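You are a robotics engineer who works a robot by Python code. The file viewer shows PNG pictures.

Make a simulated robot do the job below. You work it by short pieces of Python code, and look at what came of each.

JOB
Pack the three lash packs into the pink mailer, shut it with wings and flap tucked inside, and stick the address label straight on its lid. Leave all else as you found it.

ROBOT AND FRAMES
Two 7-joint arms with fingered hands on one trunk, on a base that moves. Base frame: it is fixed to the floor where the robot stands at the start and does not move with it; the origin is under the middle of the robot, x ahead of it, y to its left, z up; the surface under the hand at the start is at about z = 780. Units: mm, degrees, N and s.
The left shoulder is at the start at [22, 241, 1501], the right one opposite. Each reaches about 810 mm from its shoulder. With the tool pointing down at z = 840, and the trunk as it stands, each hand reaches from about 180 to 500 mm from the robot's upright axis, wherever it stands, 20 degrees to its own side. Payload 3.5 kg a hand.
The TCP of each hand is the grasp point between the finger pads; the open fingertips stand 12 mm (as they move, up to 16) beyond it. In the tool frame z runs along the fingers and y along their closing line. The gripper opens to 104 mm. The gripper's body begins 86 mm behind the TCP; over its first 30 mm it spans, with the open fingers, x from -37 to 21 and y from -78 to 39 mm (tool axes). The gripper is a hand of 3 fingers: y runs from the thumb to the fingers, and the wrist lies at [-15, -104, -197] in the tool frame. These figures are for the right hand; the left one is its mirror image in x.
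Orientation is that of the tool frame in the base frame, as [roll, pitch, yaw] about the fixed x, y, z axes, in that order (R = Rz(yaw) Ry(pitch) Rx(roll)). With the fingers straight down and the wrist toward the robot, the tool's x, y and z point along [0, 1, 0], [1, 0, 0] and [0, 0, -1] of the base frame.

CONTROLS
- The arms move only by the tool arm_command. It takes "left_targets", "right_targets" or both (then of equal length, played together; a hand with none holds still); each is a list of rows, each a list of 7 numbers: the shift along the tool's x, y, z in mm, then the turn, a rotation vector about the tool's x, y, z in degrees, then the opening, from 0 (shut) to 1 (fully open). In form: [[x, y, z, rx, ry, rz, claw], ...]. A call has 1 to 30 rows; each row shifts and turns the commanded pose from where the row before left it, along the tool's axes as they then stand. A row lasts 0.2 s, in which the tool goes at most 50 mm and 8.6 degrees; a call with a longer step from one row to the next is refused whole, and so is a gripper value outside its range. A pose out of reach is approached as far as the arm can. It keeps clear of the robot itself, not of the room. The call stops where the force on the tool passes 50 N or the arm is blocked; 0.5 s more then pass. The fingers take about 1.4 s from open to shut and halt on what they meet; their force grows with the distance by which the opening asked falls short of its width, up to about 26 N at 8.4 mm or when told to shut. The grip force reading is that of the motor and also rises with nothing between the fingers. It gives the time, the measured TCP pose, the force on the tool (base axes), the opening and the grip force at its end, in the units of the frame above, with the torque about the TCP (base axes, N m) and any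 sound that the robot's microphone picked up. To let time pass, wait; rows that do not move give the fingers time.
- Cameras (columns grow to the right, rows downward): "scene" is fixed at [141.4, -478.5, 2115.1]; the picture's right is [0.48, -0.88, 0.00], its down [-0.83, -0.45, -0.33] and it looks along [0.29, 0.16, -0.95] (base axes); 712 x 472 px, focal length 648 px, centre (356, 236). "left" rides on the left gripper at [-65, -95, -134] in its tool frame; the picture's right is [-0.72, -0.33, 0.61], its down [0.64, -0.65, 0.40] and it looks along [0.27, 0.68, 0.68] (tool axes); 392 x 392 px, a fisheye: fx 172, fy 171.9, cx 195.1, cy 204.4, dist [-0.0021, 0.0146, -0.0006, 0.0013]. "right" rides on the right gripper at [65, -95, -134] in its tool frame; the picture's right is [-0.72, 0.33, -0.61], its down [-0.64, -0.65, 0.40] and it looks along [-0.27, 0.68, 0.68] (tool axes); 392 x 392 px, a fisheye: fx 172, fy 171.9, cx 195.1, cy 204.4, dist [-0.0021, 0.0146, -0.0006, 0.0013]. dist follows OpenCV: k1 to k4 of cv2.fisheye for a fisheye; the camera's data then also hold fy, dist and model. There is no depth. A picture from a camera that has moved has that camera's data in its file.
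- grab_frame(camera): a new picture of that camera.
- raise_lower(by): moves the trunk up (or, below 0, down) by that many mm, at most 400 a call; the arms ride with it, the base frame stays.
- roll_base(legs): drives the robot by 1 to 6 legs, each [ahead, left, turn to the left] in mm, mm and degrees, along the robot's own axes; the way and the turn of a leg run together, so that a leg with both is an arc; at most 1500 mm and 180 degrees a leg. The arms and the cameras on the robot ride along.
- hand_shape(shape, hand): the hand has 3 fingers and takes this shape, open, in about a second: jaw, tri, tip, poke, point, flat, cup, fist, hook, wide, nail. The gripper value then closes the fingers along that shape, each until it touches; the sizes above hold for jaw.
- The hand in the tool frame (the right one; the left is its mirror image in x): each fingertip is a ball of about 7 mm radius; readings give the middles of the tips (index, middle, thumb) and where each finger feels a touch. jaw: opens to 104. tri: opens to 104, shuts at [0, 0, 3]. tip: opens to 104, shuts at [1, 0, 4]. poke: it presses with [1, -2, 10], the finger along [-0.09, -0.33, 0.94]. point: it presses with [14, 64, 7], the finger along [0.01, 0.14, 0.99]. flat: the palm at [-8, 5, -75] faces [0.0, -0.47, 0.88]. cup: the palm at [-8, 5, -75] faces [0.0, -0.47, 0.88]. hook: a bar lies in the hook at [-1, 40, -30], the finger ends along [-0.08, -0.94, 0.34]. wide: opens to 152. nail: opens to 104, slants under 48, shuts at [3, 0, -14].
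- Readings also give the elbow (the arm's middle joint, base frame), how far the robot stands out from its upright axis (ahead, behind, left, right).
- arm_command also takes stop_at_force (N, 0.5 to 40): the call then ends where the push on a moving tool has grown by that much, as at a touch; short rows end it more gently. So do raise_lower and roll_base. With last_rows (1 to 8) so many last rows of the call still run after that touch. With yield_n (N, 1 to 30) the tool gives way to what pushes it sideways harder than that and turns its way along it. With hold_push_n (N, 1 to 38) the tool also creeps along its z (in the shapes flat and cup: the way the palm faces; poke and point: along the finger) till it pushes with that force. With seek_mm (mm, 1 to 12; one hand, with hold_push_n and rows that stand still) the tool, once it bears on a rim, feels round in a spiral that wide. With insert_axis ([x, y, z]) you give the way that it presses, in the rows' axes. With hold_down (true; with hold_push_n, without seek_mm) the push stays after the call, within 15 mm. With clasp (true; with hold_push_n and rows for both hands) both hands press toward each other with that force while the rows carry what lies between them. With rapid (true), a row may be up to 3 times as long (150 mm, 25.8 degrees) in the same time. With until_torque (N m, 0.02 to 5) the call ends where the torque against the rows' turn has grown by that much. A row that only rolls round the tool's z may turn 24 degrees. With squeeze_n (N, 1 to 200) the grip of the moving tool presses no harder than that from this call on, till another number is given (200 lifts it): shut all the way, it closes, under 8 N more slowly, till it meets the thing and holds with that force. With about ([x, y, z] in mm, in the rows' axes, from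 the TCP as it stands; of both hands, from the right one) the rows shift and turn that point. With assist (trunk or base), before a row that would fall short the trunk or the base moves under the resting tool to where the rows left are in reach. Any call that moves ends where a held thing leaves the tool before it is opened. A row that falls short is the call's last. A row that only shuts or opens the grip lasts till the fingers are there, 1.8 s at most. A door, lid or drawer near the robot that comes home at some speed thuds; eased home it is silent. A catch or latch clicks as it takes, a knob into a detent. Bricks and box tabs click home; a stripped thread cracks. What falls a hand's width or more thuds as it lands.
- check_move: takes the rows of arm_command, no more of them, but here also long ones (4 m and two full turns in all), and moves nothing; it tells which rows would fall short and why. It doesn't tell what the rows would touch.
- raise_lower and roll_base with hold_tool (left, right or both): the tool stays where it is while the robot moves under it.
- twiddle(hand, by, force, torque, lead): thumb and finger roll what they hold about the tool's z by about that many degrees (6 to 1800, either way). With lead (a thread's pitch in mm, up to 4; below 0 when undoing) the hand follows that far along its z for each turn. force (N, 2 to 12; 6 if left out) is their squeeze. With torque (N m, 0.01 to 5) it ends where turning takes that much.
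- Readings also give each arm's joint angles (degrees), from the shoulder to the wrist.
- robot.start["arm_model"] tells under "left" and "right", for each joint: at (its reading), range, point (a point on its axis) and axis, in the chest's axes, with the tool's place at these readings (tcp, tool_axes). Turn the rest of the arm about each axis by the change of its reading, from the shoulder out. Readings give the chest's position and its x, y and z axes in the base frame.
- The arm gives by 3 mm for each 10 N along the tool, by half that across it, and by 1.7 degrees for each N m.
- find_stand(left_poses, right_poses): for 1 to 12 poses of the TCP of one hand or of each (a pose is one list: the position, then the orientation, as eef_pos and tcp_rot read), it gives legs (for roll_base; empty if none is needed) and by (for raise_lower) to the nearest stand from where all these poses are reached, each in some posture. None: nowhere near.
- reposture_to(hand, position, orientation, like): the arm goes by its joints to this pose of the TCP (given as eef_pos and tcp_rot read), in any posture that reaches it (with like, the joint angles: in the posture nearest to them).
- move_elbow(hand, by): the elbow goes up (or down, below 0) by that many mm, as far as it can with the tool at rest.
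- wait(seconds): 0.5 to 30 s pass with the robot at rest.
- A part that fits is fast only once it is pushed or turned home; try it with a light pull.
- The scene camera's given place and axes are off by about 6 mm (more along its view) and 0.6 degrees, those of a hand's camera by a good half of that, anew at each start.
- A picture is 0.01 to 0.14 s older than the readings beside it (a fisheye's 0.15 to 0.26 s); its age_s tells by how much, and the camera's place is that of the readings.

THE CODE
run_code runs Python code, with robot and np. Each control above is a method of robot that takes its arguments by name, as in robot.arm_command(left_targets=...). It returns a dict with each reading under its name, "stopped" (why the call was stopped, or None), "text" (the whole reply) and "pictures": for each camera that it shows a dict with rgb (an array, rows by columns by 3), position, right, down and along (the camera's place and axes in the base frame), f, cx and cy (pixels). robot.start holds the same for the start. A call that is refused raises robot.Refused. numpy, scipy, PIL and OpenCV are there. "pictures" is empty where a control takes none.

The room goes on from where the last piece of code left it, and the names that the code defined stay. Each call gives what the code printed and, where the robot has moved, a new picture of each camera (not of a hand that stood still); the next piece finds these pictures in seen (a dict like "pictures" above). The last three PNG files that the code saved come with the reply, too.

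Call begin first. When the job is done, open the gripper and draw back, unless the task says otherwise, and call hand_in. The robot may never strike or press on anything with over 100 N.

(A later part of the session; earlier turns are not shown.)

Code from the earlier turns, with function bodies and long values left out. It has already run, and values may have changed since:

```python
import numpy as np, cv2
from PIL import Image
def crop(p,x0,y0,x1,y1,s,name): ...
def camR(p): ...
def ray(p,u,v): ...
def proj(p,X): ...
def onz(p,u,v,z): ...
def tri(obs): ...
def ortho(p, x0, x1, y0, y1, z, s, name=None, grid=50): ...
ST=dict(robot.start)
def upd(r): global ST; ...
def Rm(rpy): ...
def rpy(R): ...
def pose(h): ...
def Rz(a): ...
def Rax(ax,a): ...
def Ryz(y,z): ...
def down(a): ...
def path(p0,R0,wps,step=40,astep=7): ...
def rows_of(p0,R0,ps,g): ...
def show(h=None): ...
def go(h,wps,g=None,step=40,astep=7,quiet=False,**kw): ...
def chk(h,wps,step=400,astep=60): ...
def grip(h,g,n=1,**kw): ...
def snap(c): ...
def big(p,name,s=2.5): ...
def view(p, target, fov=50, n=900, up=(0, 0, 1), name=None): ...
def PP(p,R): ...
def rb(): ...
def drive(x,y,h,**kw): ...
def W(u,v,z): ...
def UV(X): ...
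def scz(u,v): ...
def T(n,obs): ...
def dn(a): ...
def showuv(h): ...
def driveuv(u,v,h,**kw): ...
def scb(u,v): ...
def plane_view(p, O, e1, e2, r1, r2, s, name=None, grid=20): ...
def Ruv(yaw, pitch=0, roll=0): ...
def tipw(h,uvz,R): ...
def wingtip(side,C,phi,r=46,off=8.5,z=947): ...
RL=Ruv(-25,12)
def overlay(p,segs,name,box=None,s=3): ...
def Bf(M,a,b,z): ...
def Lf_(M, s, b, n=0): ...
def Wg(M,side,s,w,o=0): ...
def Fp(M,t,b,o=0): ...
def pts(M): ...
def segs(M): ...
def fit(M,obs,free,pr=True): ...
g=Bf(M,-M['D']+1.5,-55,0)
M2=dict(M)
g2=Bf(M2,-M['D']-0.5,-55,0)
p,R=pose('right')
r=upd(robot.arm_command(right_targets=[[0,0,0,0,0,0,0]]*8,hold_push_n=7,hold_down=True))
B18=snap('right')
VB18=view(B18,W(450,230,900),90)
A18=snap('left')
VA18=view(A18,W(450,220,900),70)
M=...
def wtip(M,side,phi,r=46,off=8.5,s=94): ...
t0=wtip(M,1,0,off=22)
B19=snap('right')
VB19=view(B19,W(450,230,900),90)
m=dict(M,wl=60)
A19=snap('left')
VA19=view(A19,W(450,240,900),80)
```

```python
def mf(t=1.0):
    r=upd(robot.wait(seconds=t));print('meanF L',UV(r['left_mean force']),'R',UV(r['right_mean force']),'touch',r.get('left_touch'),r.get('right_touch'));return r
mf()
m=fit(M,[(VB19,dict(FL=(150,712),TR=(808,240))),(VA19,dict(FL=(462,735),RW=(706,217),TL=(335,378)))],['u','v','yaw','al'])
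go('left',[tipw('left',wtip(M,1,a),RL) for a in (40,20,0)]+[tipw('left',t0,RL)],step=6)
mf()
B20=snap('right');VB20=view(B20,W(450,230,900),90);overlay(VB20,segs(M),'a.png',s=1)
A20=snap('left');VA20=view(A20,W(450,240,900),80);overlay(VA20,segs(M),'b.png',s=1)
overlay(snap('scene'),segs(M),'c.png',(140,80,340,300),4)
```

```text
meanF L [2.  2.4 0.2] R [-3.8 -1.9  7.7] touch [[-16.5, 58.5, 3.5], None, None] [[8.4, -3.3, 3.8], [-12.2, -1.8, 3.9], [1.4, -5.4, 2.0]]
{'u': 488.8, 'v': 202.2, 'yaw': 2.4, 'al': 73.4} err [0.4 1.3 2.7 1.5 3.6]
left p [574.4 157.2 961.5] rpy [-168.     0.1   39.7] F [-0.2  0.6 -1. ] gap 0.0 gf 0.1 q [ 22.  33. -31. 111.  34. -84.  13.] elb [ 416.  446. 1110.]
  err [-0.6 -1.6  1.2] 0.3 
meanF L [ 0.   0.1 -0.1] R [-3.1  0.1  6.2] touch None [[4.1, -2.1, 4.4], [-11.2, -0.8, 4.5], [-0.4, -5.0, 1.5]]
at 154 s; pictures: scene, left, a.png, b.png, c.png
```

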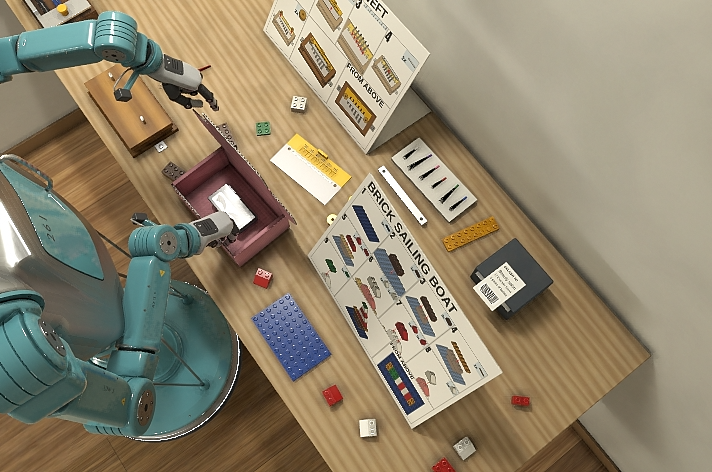

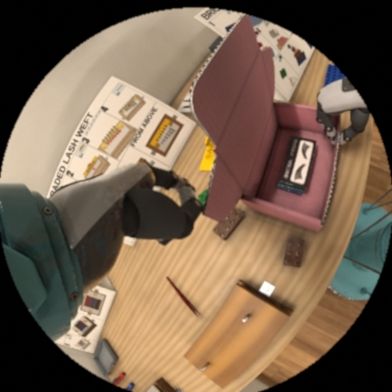

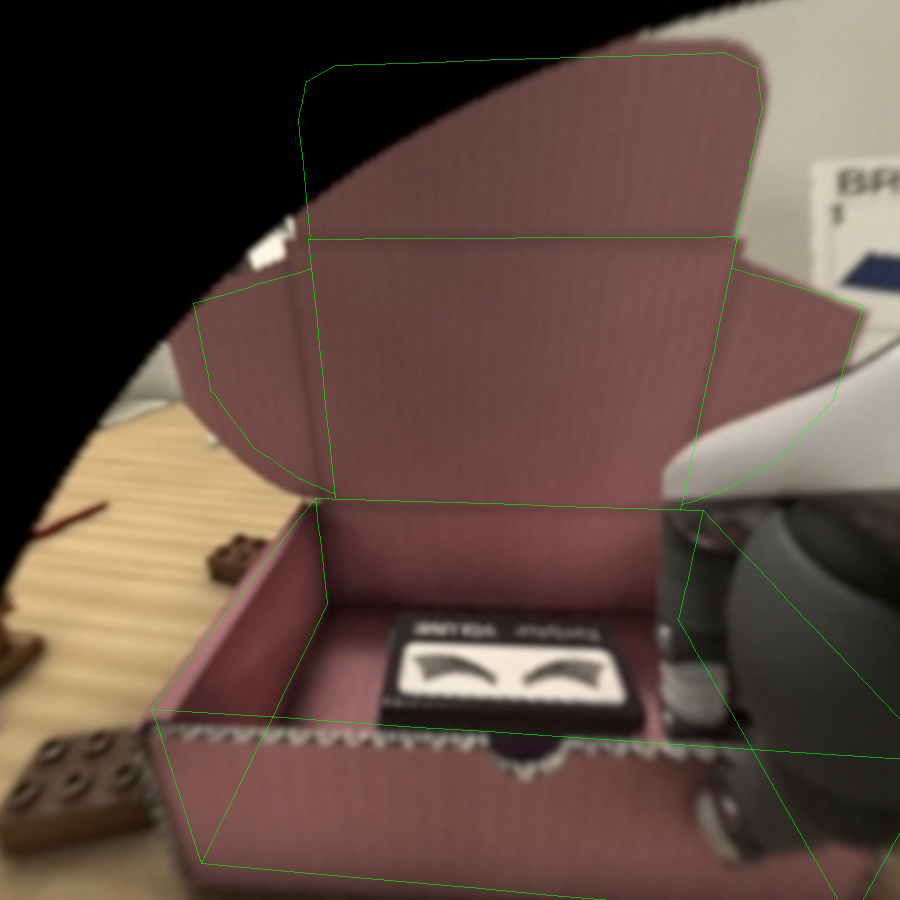

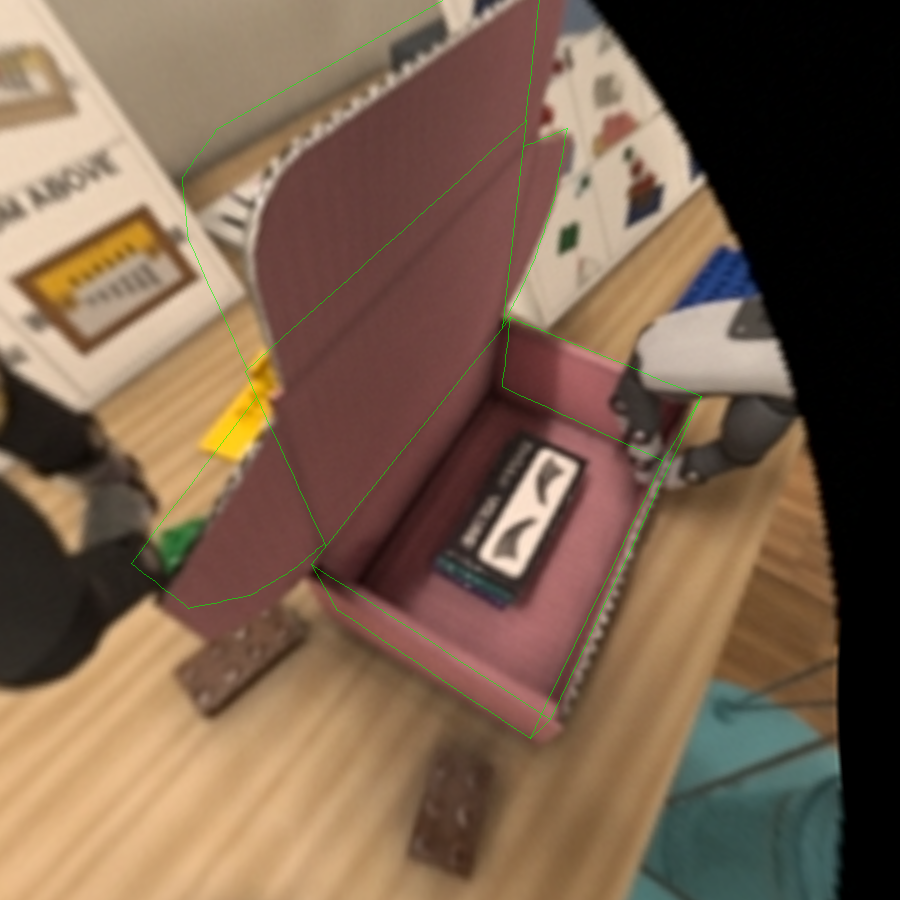

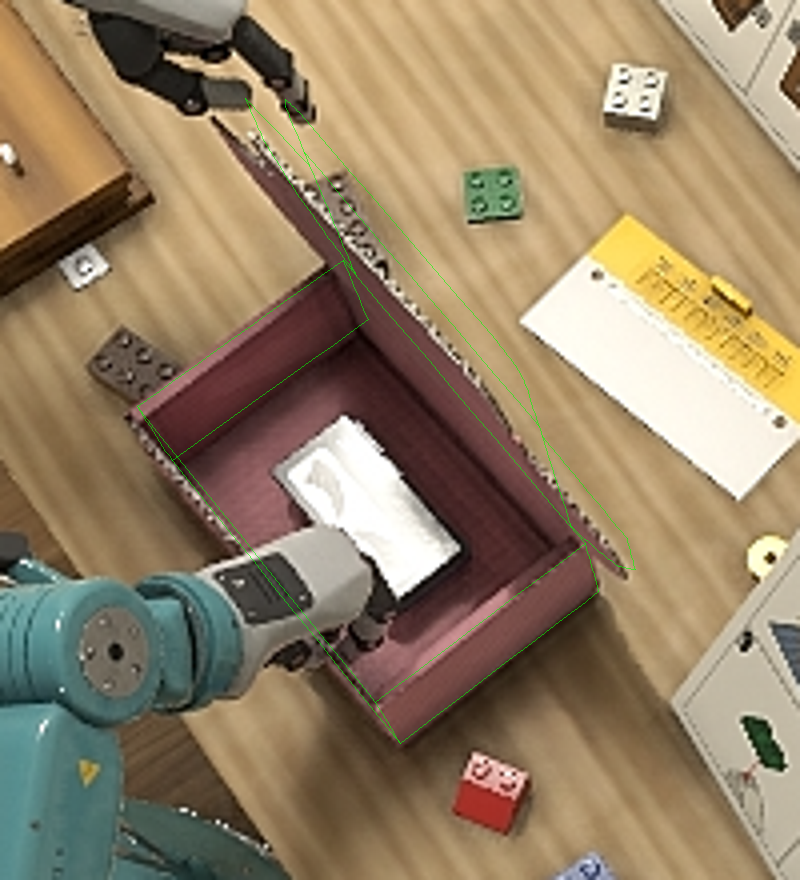

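```python
M=fit(M,[(VB20,dict(FL=(143,724),BL=(308,500),TR=(746,240),RW=(868,310),LW0=(181,398),FLb=(190,885))),
 (VA20,dict(FL=(553,728),BR=(505,313),RW=(572,133),LW=(155,597),LW0=(210,640),TL=(277,394)))],['u','v','yaw','al','wl'])
def Ruvyz(y,z): return Ryz(W(*y),W(*z))
RS=Ruvyz([1,0,0],[-0.17,-0.8,-0.57])
t0=wtip(M,1,M['wl'],r=52,off=20,s=64);print(t0)
p,R=pose('left')
wp=[(p+W(5,50,10),RL),tipw('left',t0+[0,50,30],RS),tipw('left',t0,RS)]
chk('left',wp+[tipw('left',wtip(M,1,a,r=52,s=64),RS) for a in (45,90,135)])
go('left',wp,step=20);showuv('left')
A21=snap('left');VA21=view(A21,W(470,300,900),80);overlay(VA21,segs(M),'b.png',s=1)
overlay(snap('scene'),segs(M),'c.png',(140,80,340,300),4)
```

```text
{'u': 490.7, 'v': 209.0, 'yaw': 4.8, 'al': 84.7, 'wl': 3.3} err [0.9 0.7 2.3 1.6 3.6 2.2 2.9 4.2 1.1 3.  1.6 1.4]
[489.3 357.4 918.8]
every row is in reach
left fingertips at the last pose, as now bent (base frame): [[509.0, 59.0, 913.0], [484.0, 147.0, 934.0], [494.0, 92.0, 935.0]]
left p [546.  159.2 913.5] rpy [-169.7   54.7   65.5] F [ 0.4 -0.1  0. ] gap 0.0 gf 0.1 q [ -2.  26.  -4.  90.  82. -57.  -2.] elb [ 312.  477. 1073.]
  err [2.  0.4 0.1] 0.3 
left uv [427.6 375.  913.5] y [ 99. -14. -10.] z [-17. -80. -57.] tips [489.3 358.4 919. ] [430.9 426.4 939.3] [462.9 381.6 940.5] elb [  81.  564. 1073.] Fuv [0.4 0.1 0. ]
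at 157 s; pictures: scene, left, b.png, c.png
```

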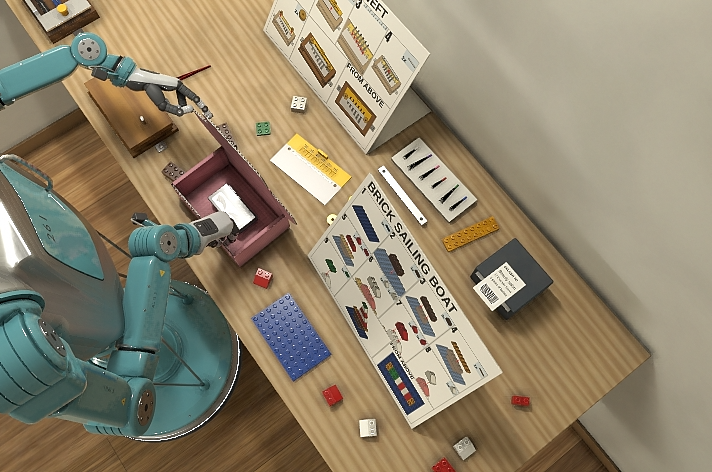

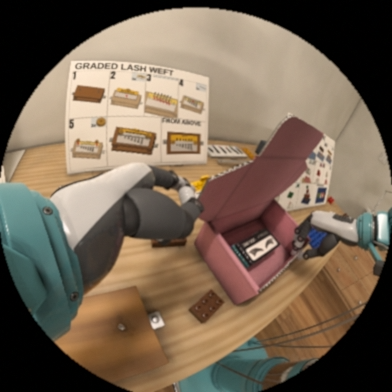

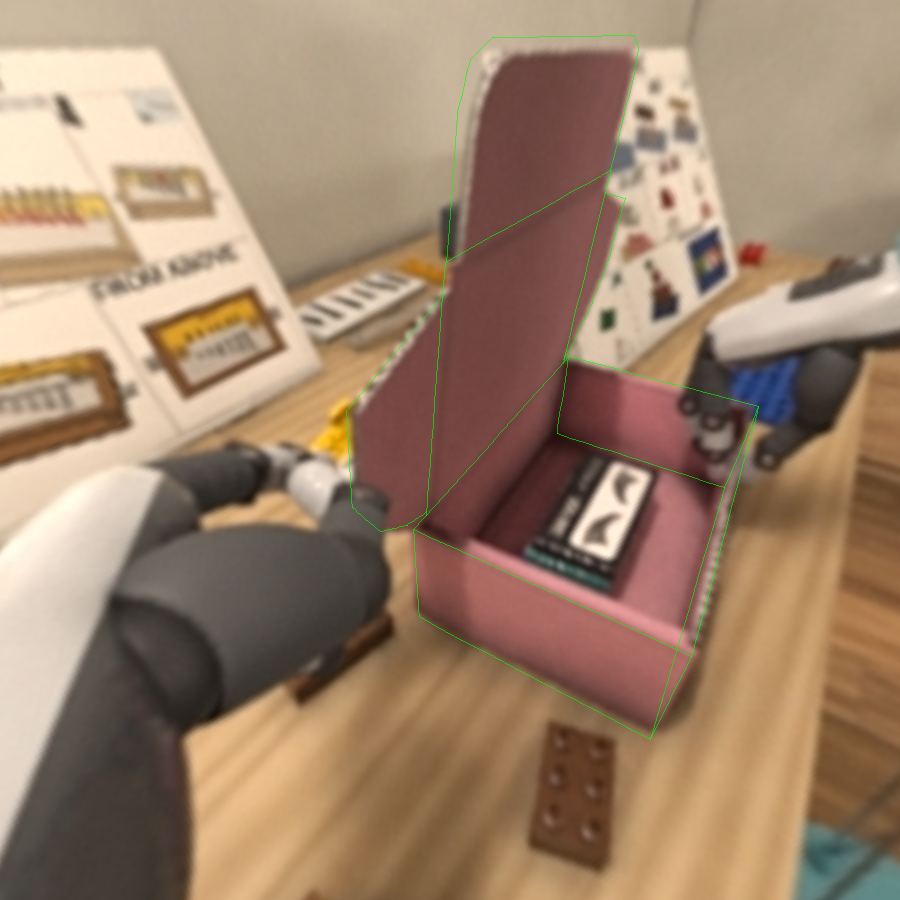

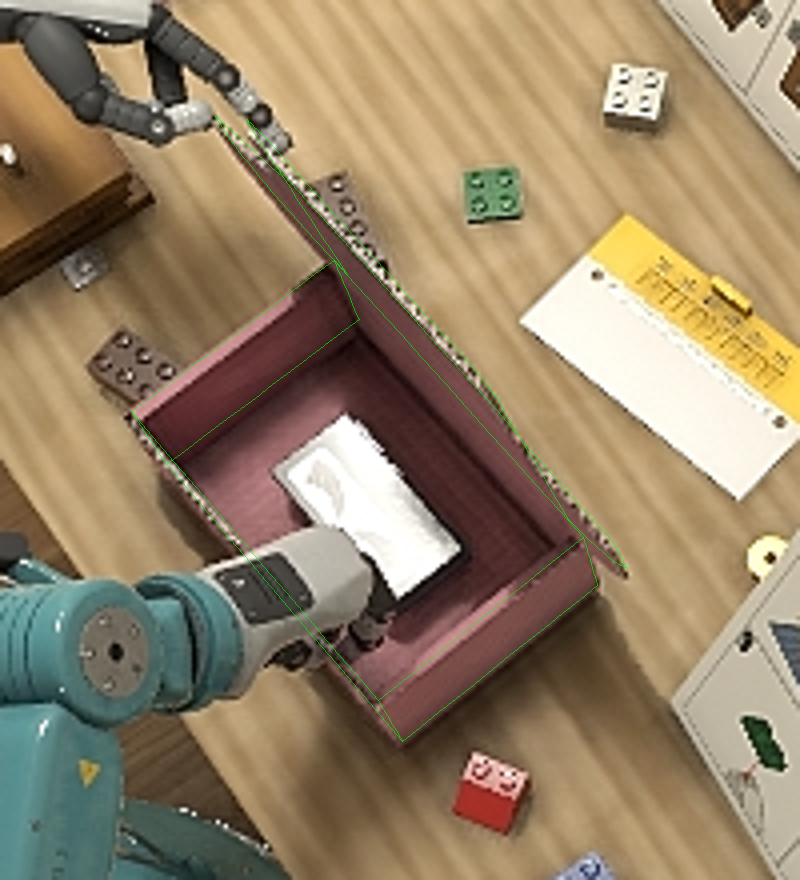

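```python
r=upd(robot.arm_command(right_targets=[[0,0,0,0,0,0,0]]*6,hold_push_n=12,hold_down=True));print(r['stopped']);showuv('right')
def shots(m,tg=(470,280,900),fov=80):
    global VA,VB,SS
    VB=view(snap('right'),W(450,230,900),90);overlay(VB,segs(m),'a.png',s=1)
    VA=view(snap('left'),W(*tg),fov);overlay(VA,segs(m),'b.png',s=1)
    SS=snap('scene');overlay(SS,segs(m),'c.png',(140,80,340,300),4)
for aa in ([5,15,25,35],[45,55,65]):
    go('left',[tipw('left',wtip(M,1,a,r=53,s=59),RS) for a in aa],step=5,quiet=True);mf(0.6)
showuv('left')
shots(dict(M,wl=65))
```

```text
None
right uv [362.8 141.4 834.5] y [100.   0.   0.] z [   0.    0. -100.] tips [365.6 146.  830.6] [367.3 131.8 830.8] [354.  141.3 832.6] elb [  77.  -88. 1049.] Fuv [-3.6 -1.5 11.3]
meanF L [ 2.2  1.7 -0.6] R [-5.1 -2.2 11.9] touch [[-14.0, 58.0, 4.0], None, None] [[6.3, -2.0, 4.6], [-10.7, -0.9, 4.0], [1.0, -5.0, 1.8]]
meanF L [ 1.7  1.7 -0. ] R [-4.  -1.6 11.2] touch [[-16.7, 62.8, 5.0], None, None] [[6.1, -2.5, 3.8], [-11.5, 0.0, 4.0], [0.9, -5.2, 1.9]]
left uv [366.4 344.2 903.6] y [ 99. -14. -10.] z [-17. -80. -57.] tips [427.  327.6 908.7] [369.7 395.6 929.4] [401.6 350.7 930.7] elb [  29.  551. 1073.] Fuv [1.5 2.  0.2]
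at 164 s; pictures: scene, left, a.png, b.png, c.png
```

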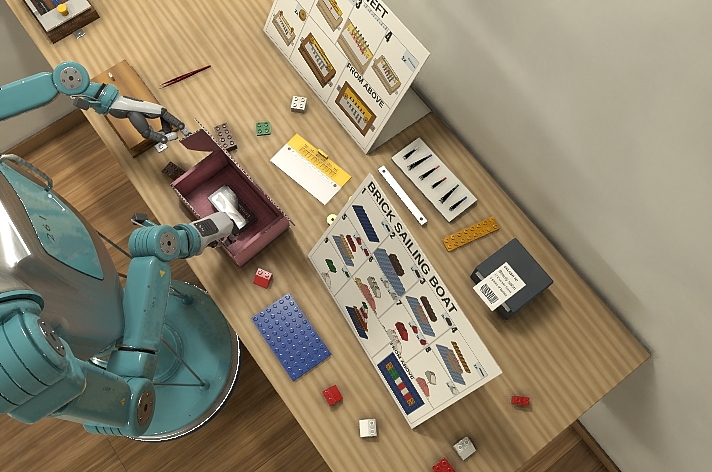

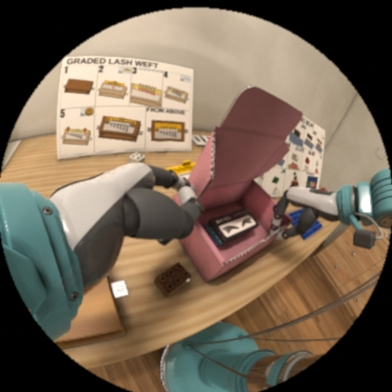

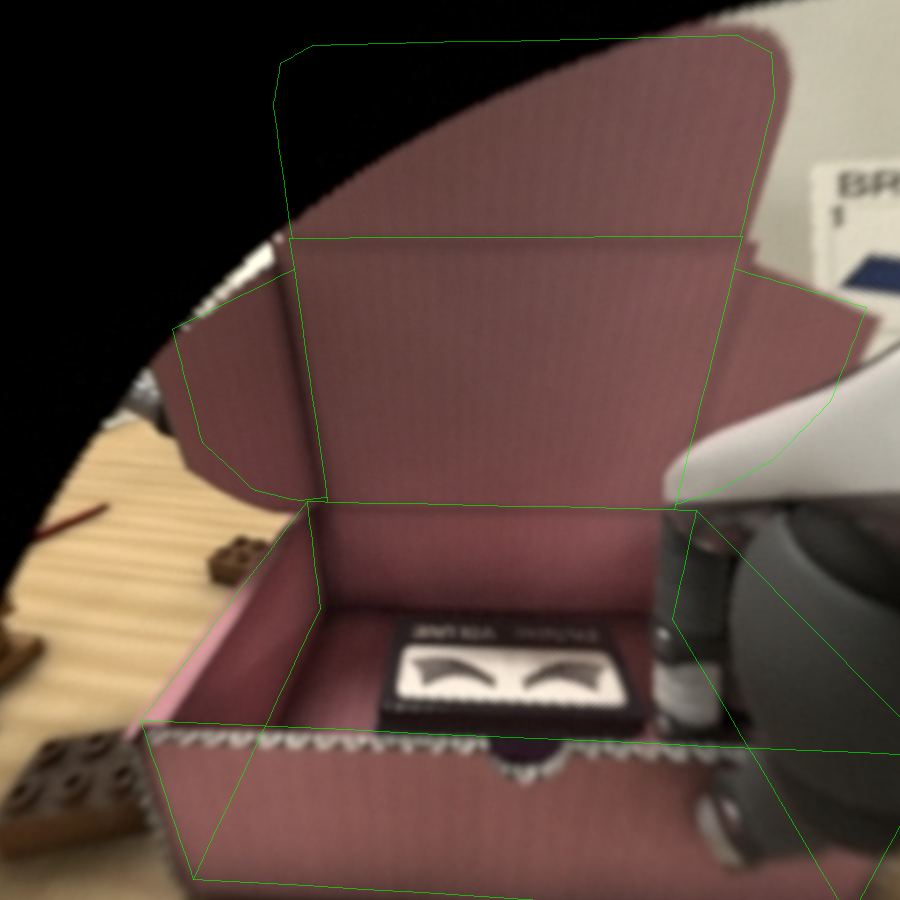

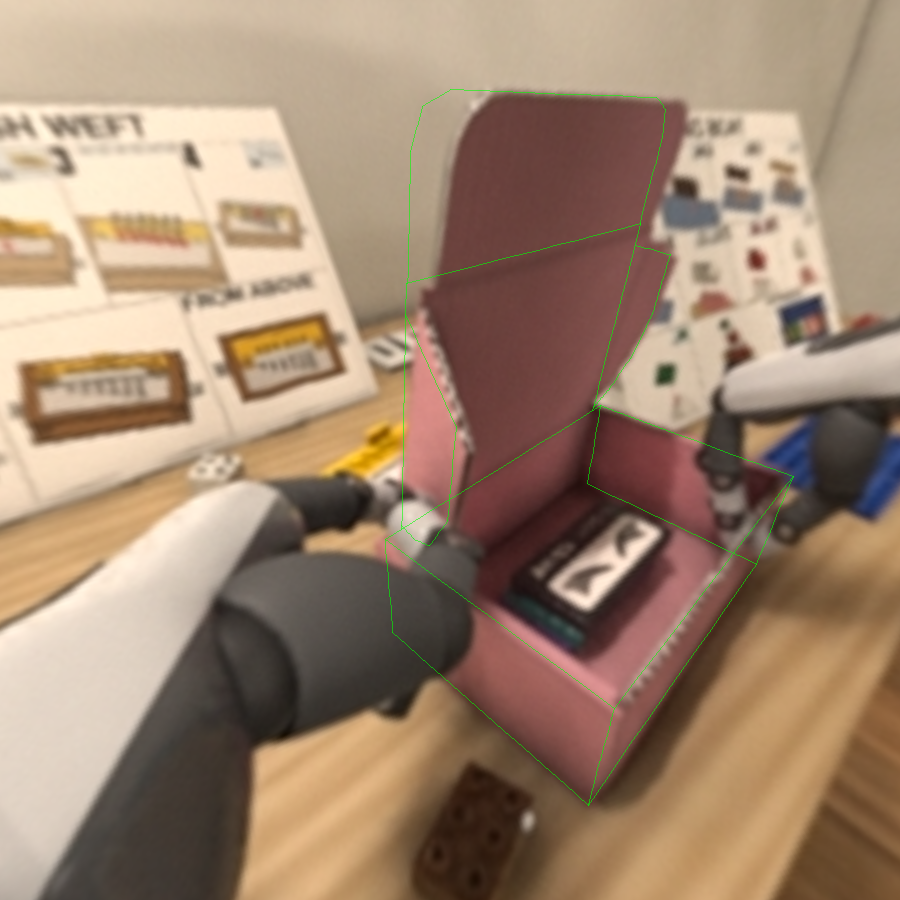

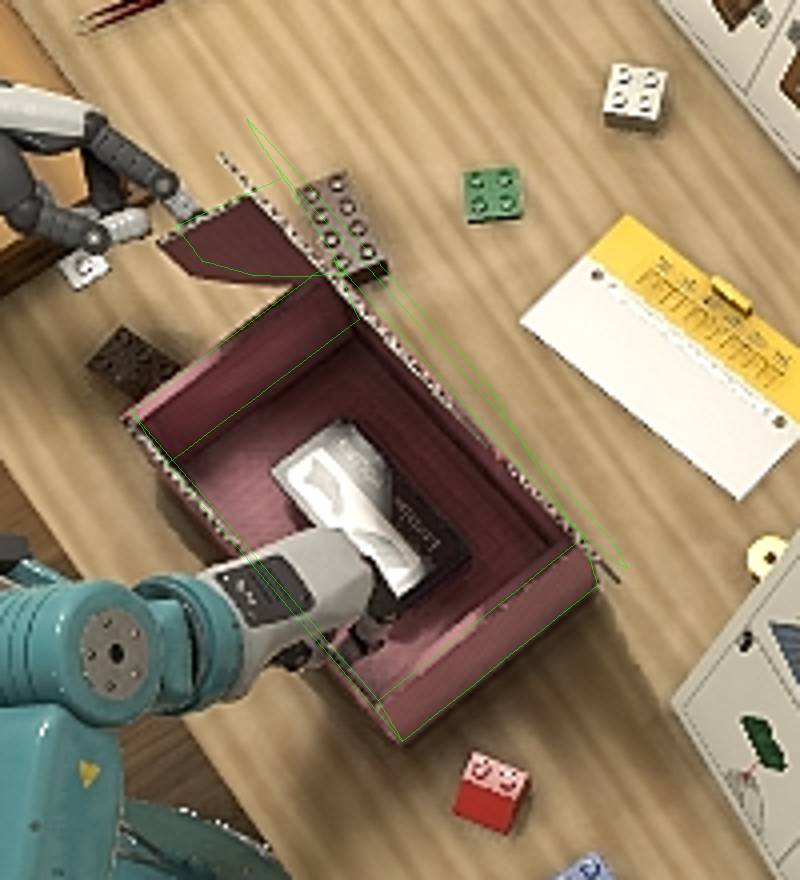

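```python
Mx=dict(M,al=83)
for aa in ([75,85,95],[105,112,118]):
    go('left',[tipw('left',wtip(Mx,1,a,r=51,s=61),RS) for a in aa],step=5,quiet=True);mf(0.6)
showuv('left')
overlay(snap('scene'),segs(dict(M,wl=118)),'d.png',(140,80,340,300),4)
t=wtip(Mx,1,118,r=51,s=61)
go('left',[tipw('left',t+[0,70,0],RS)],step=8,quiet=True);mf(1.5)
VA=view(snap('left'),W(470,280,900),80);overlay(VA,segs(dict(M,wl=90)),'b.png',s=1)
SS=snap('scene');overlay(SS,segs(dict(M,wl=90)),'c.png',(140,80,340,300),4)
```

```text
meanF L [-0.3  1.3  0.8] R [-2.3 -1.  11.6] touch [[-18.0, 67.8, 5.8], None, None] [[6.8, -1.8, 3.8], [-12.5, -0.4, 3.4], [0.7, -4.3, 2.0]]
meanF L [-0.1  1.4  0.3] R [-2.1 -1.3 11.6] touch [[-17.9, 68.0, 5.2], None, None] [[7.2, -2.5, 4.7], [-12.2, -0.5, 3.7], [0.8, -4.2, 2.5]]
left uv [365.1 299.9 903.5] y [ 98. -14. -10.] z [-18. -80. -57.] tips [426.1 283.8 909.5] [368.7 351.2 929.3] [400.4 306.3 930.6] elb [  28.  532. 1064.] Fuv [-0.9  1.5  0.5]
meanF L [ 0.1 -0.1  0.1] R [-1.8 -1.2 11.1] touch None [[7.0, -2.3, 3.9], [-10.6, 0.2, 3.9], [1.4, -4.1, 1.7]]
at 172 s; pictures: scene, left, d.png, b.png, c.png
```

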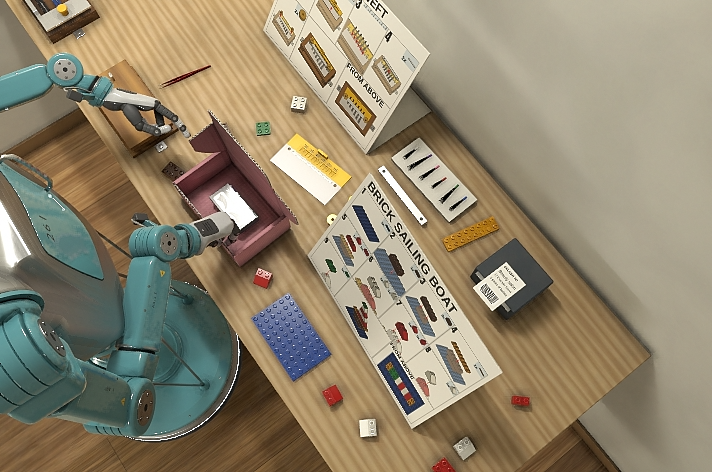

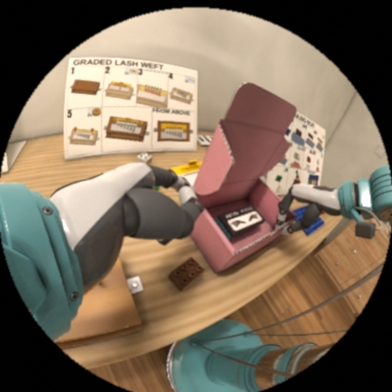

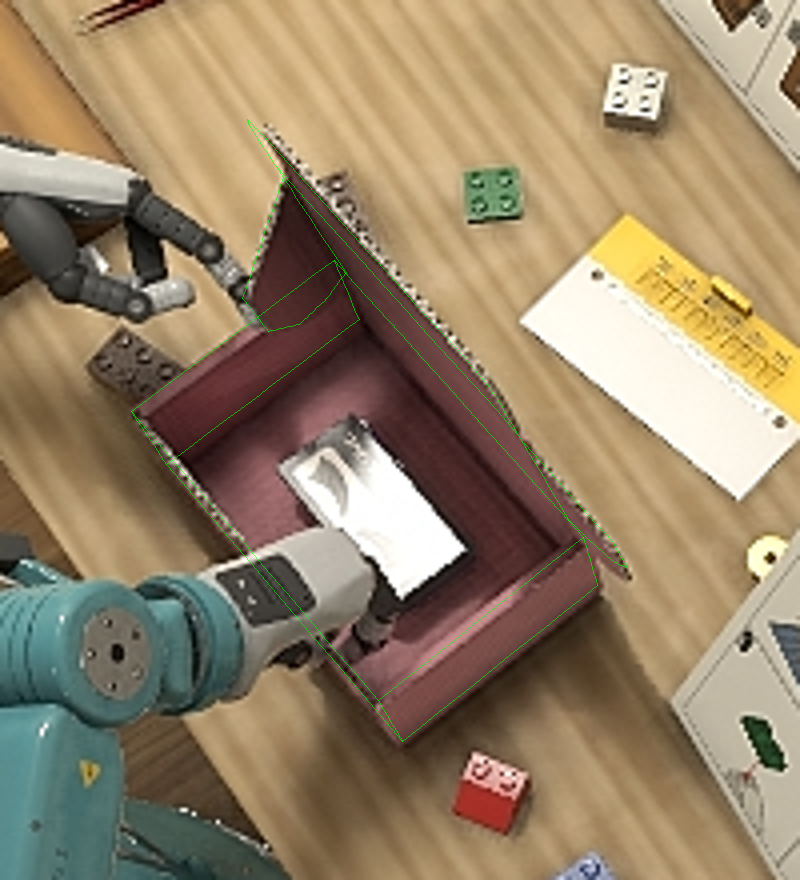

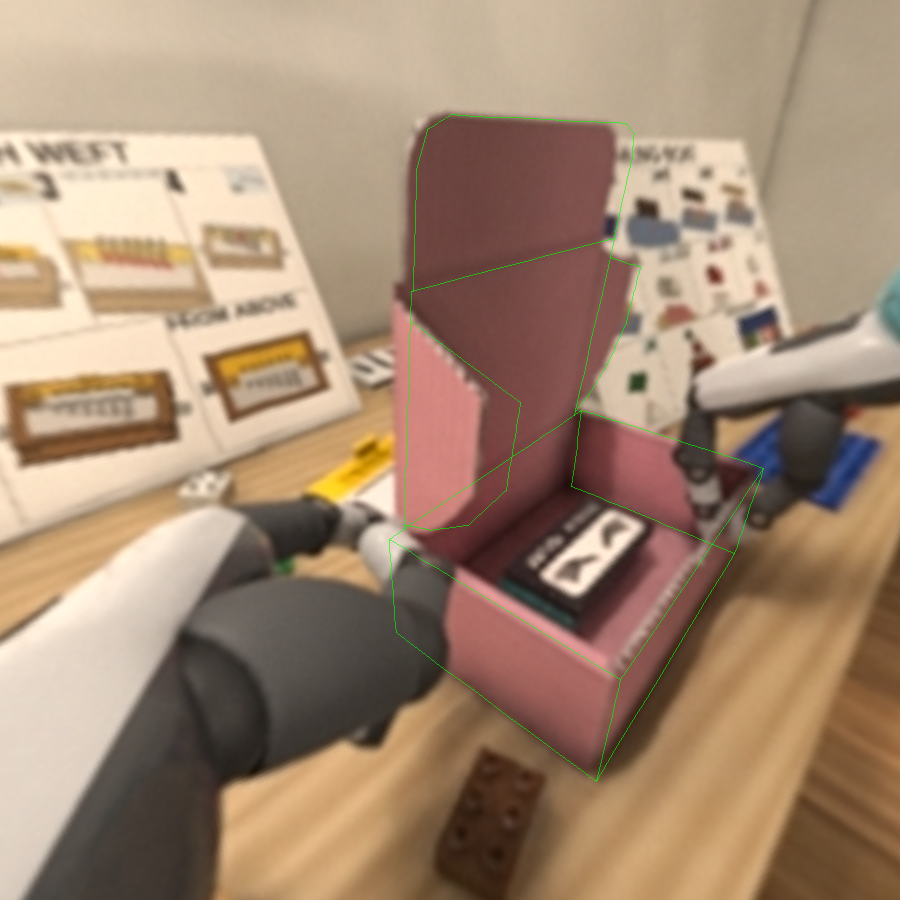

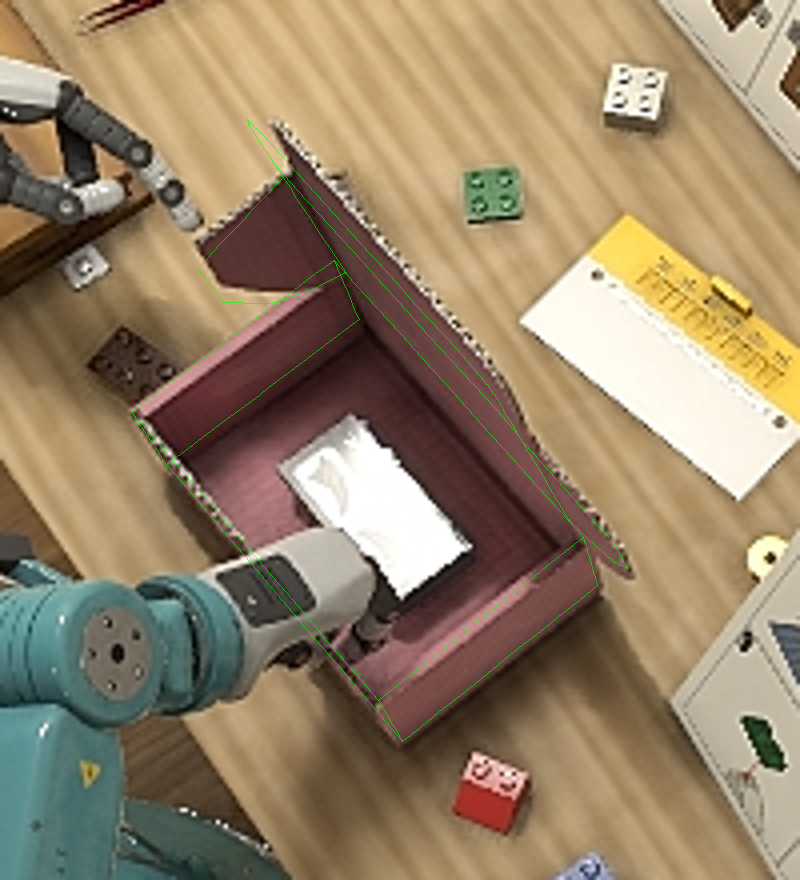

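```python
S_a=snap('scene');VA_a=view(snap('left'),W(450,300,930),50)
upd(robot.wait(seconds=15))
S_b=snap('scene');VA_b=view(snap('left'),W(450,300,930),50)
Image.fromarray(np.hstack([VA_a['rgb'],VA_b['rgb']])).save('a.png')
VB=view(snap('right'),W(450,230,900),90,name='b.png')
crop(S_b,170,95,270,185,8,'c.png')
```

```text
at 187 s; pictures: scene, a.png, b.png, c.png
```

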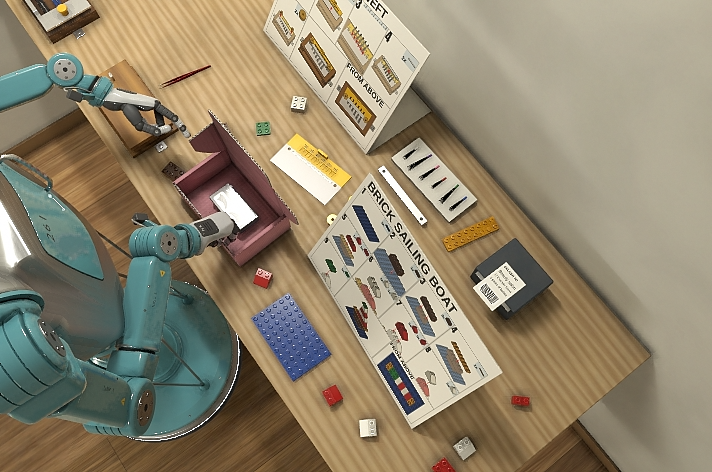

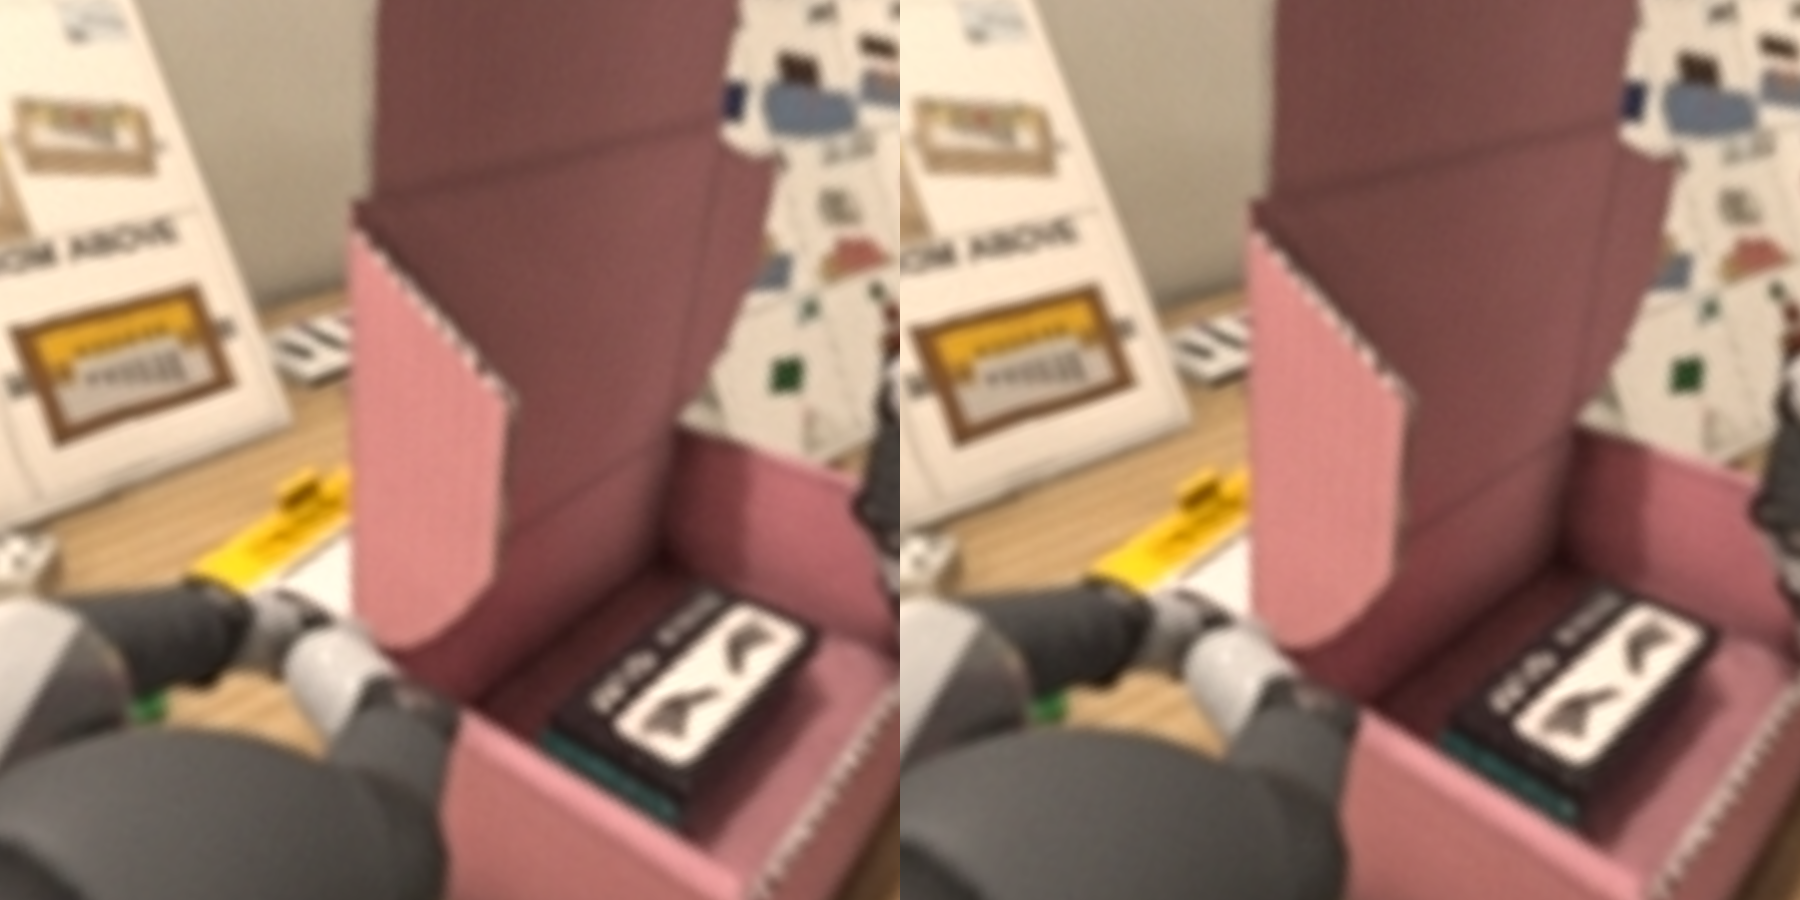

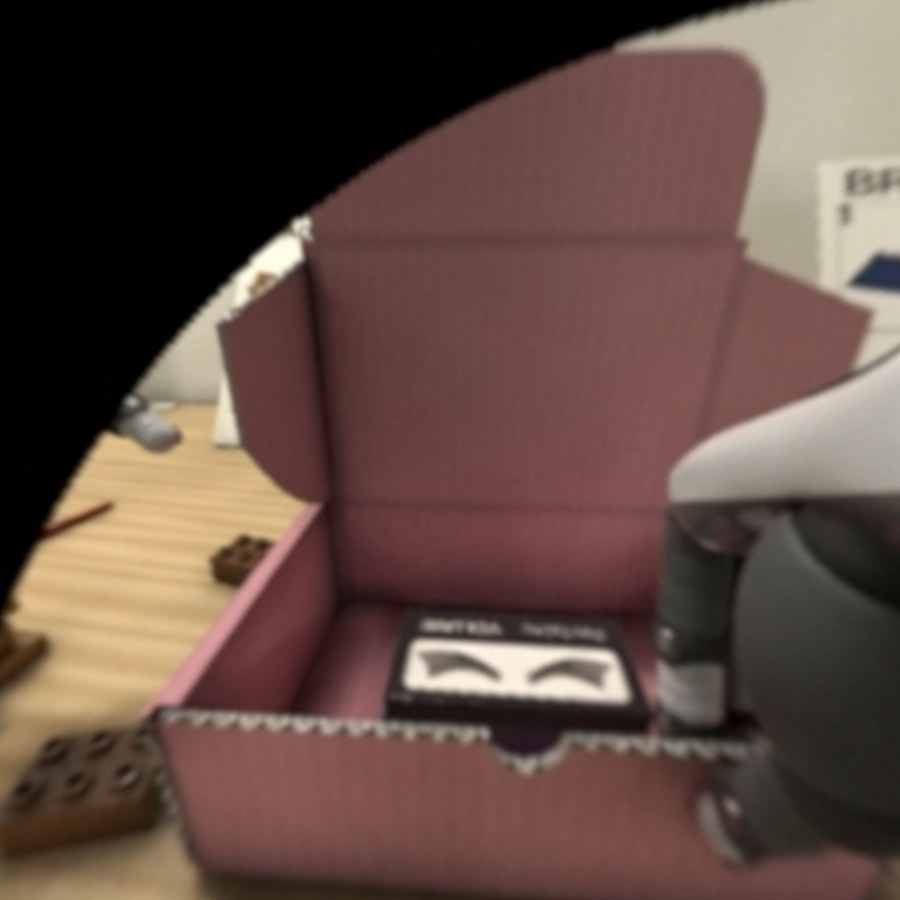

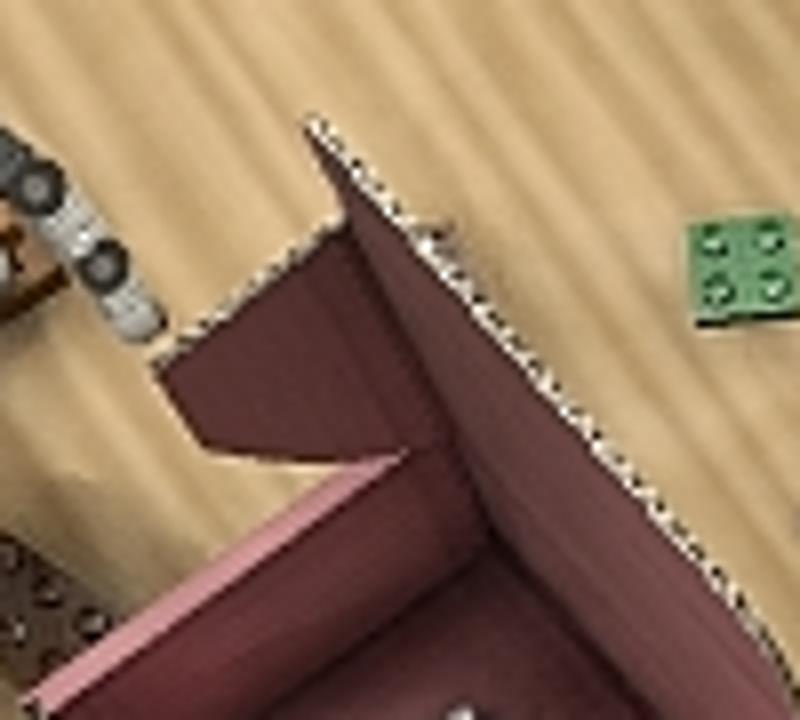

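```python
M=fit(dict(M,wl=80),[(VB,dict(FL=(153,708),BL=(312,500),TR=(747,238),RW=(874,312),LW=(222,325),LW0=(241,443),FLb=(197,865))),
 (VA_b,dict(BR=(678,418),RW=(778,160),LW=(514,402),LW0=(497,575),TL=(357,202)))],['u','v','yaw','al','wl'])
Mx=dict(M,al=M['al']+1)
go('left',[tipw('left',wtip(Mx,1,a,r=50,s=64),RS) for a in (70,85,100,115,125,135,142)],step=5,quiet=True);mf(1.0)
showuv('left')
overlay(snap('scene'),segs(dict(M,wl=142)),'a.png',(140,80,340,300),4)
go('left',[tipw('left',wtip(Mx,1,a,r=50,s=64),RS) for a in (130,115,100,85,70)],step=6,quiet=True);mf(1.0)
VB=view(snap('right'),W(450,230,900),90);overlay(VB,segs(dict(M,wl=100)),'b.png',s=1)
VA=view(snap('left'),W(470,280,900),80)
SS=snap('scene');overlay(SS,segs(dict(M,wl=100)),'c.png',(140,80,340,300),4)
```

```text
{'u': 494.1, 'v': 206.8, 'yaw': 4.3, 'al': 86.4, 'wl': 77.8} err [0.8 2.  2.4 4.1 1.6 2.4 1.8 3.4 3.8 1.2 1.5 2.2]
meanF L [-1.2  0.9  0.5] R [ 0.9 -2.1 11.7] touch [[-18.8, 67.8, 5.6], None, None] [[4.7, 1.1, 3.7], [-9.7, 0.0, 3.0], [0.0, -3.5, 1.9]]
left uv [387.3 281.8 909.3] y [ 99. -13. -10.] z [-16. -80. -57.] tips [449.3 265.7 915.1] [390.3 333.  935.4] [422.4 288.3 936.6] elb [  43.  517. 1059.] Fuv [-2.1  1.   0.2]
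meanF L [-0.   0.1 -0. ] R [ 0.5 -1.2 11.9] touch None [[5.8, 0.0, 4.4], [-10.0, 0.1, 3.5], [0.1, -3.8, 1.6]]
at 197 s; pictures: scene, left, a.png, b.png, c.png
```

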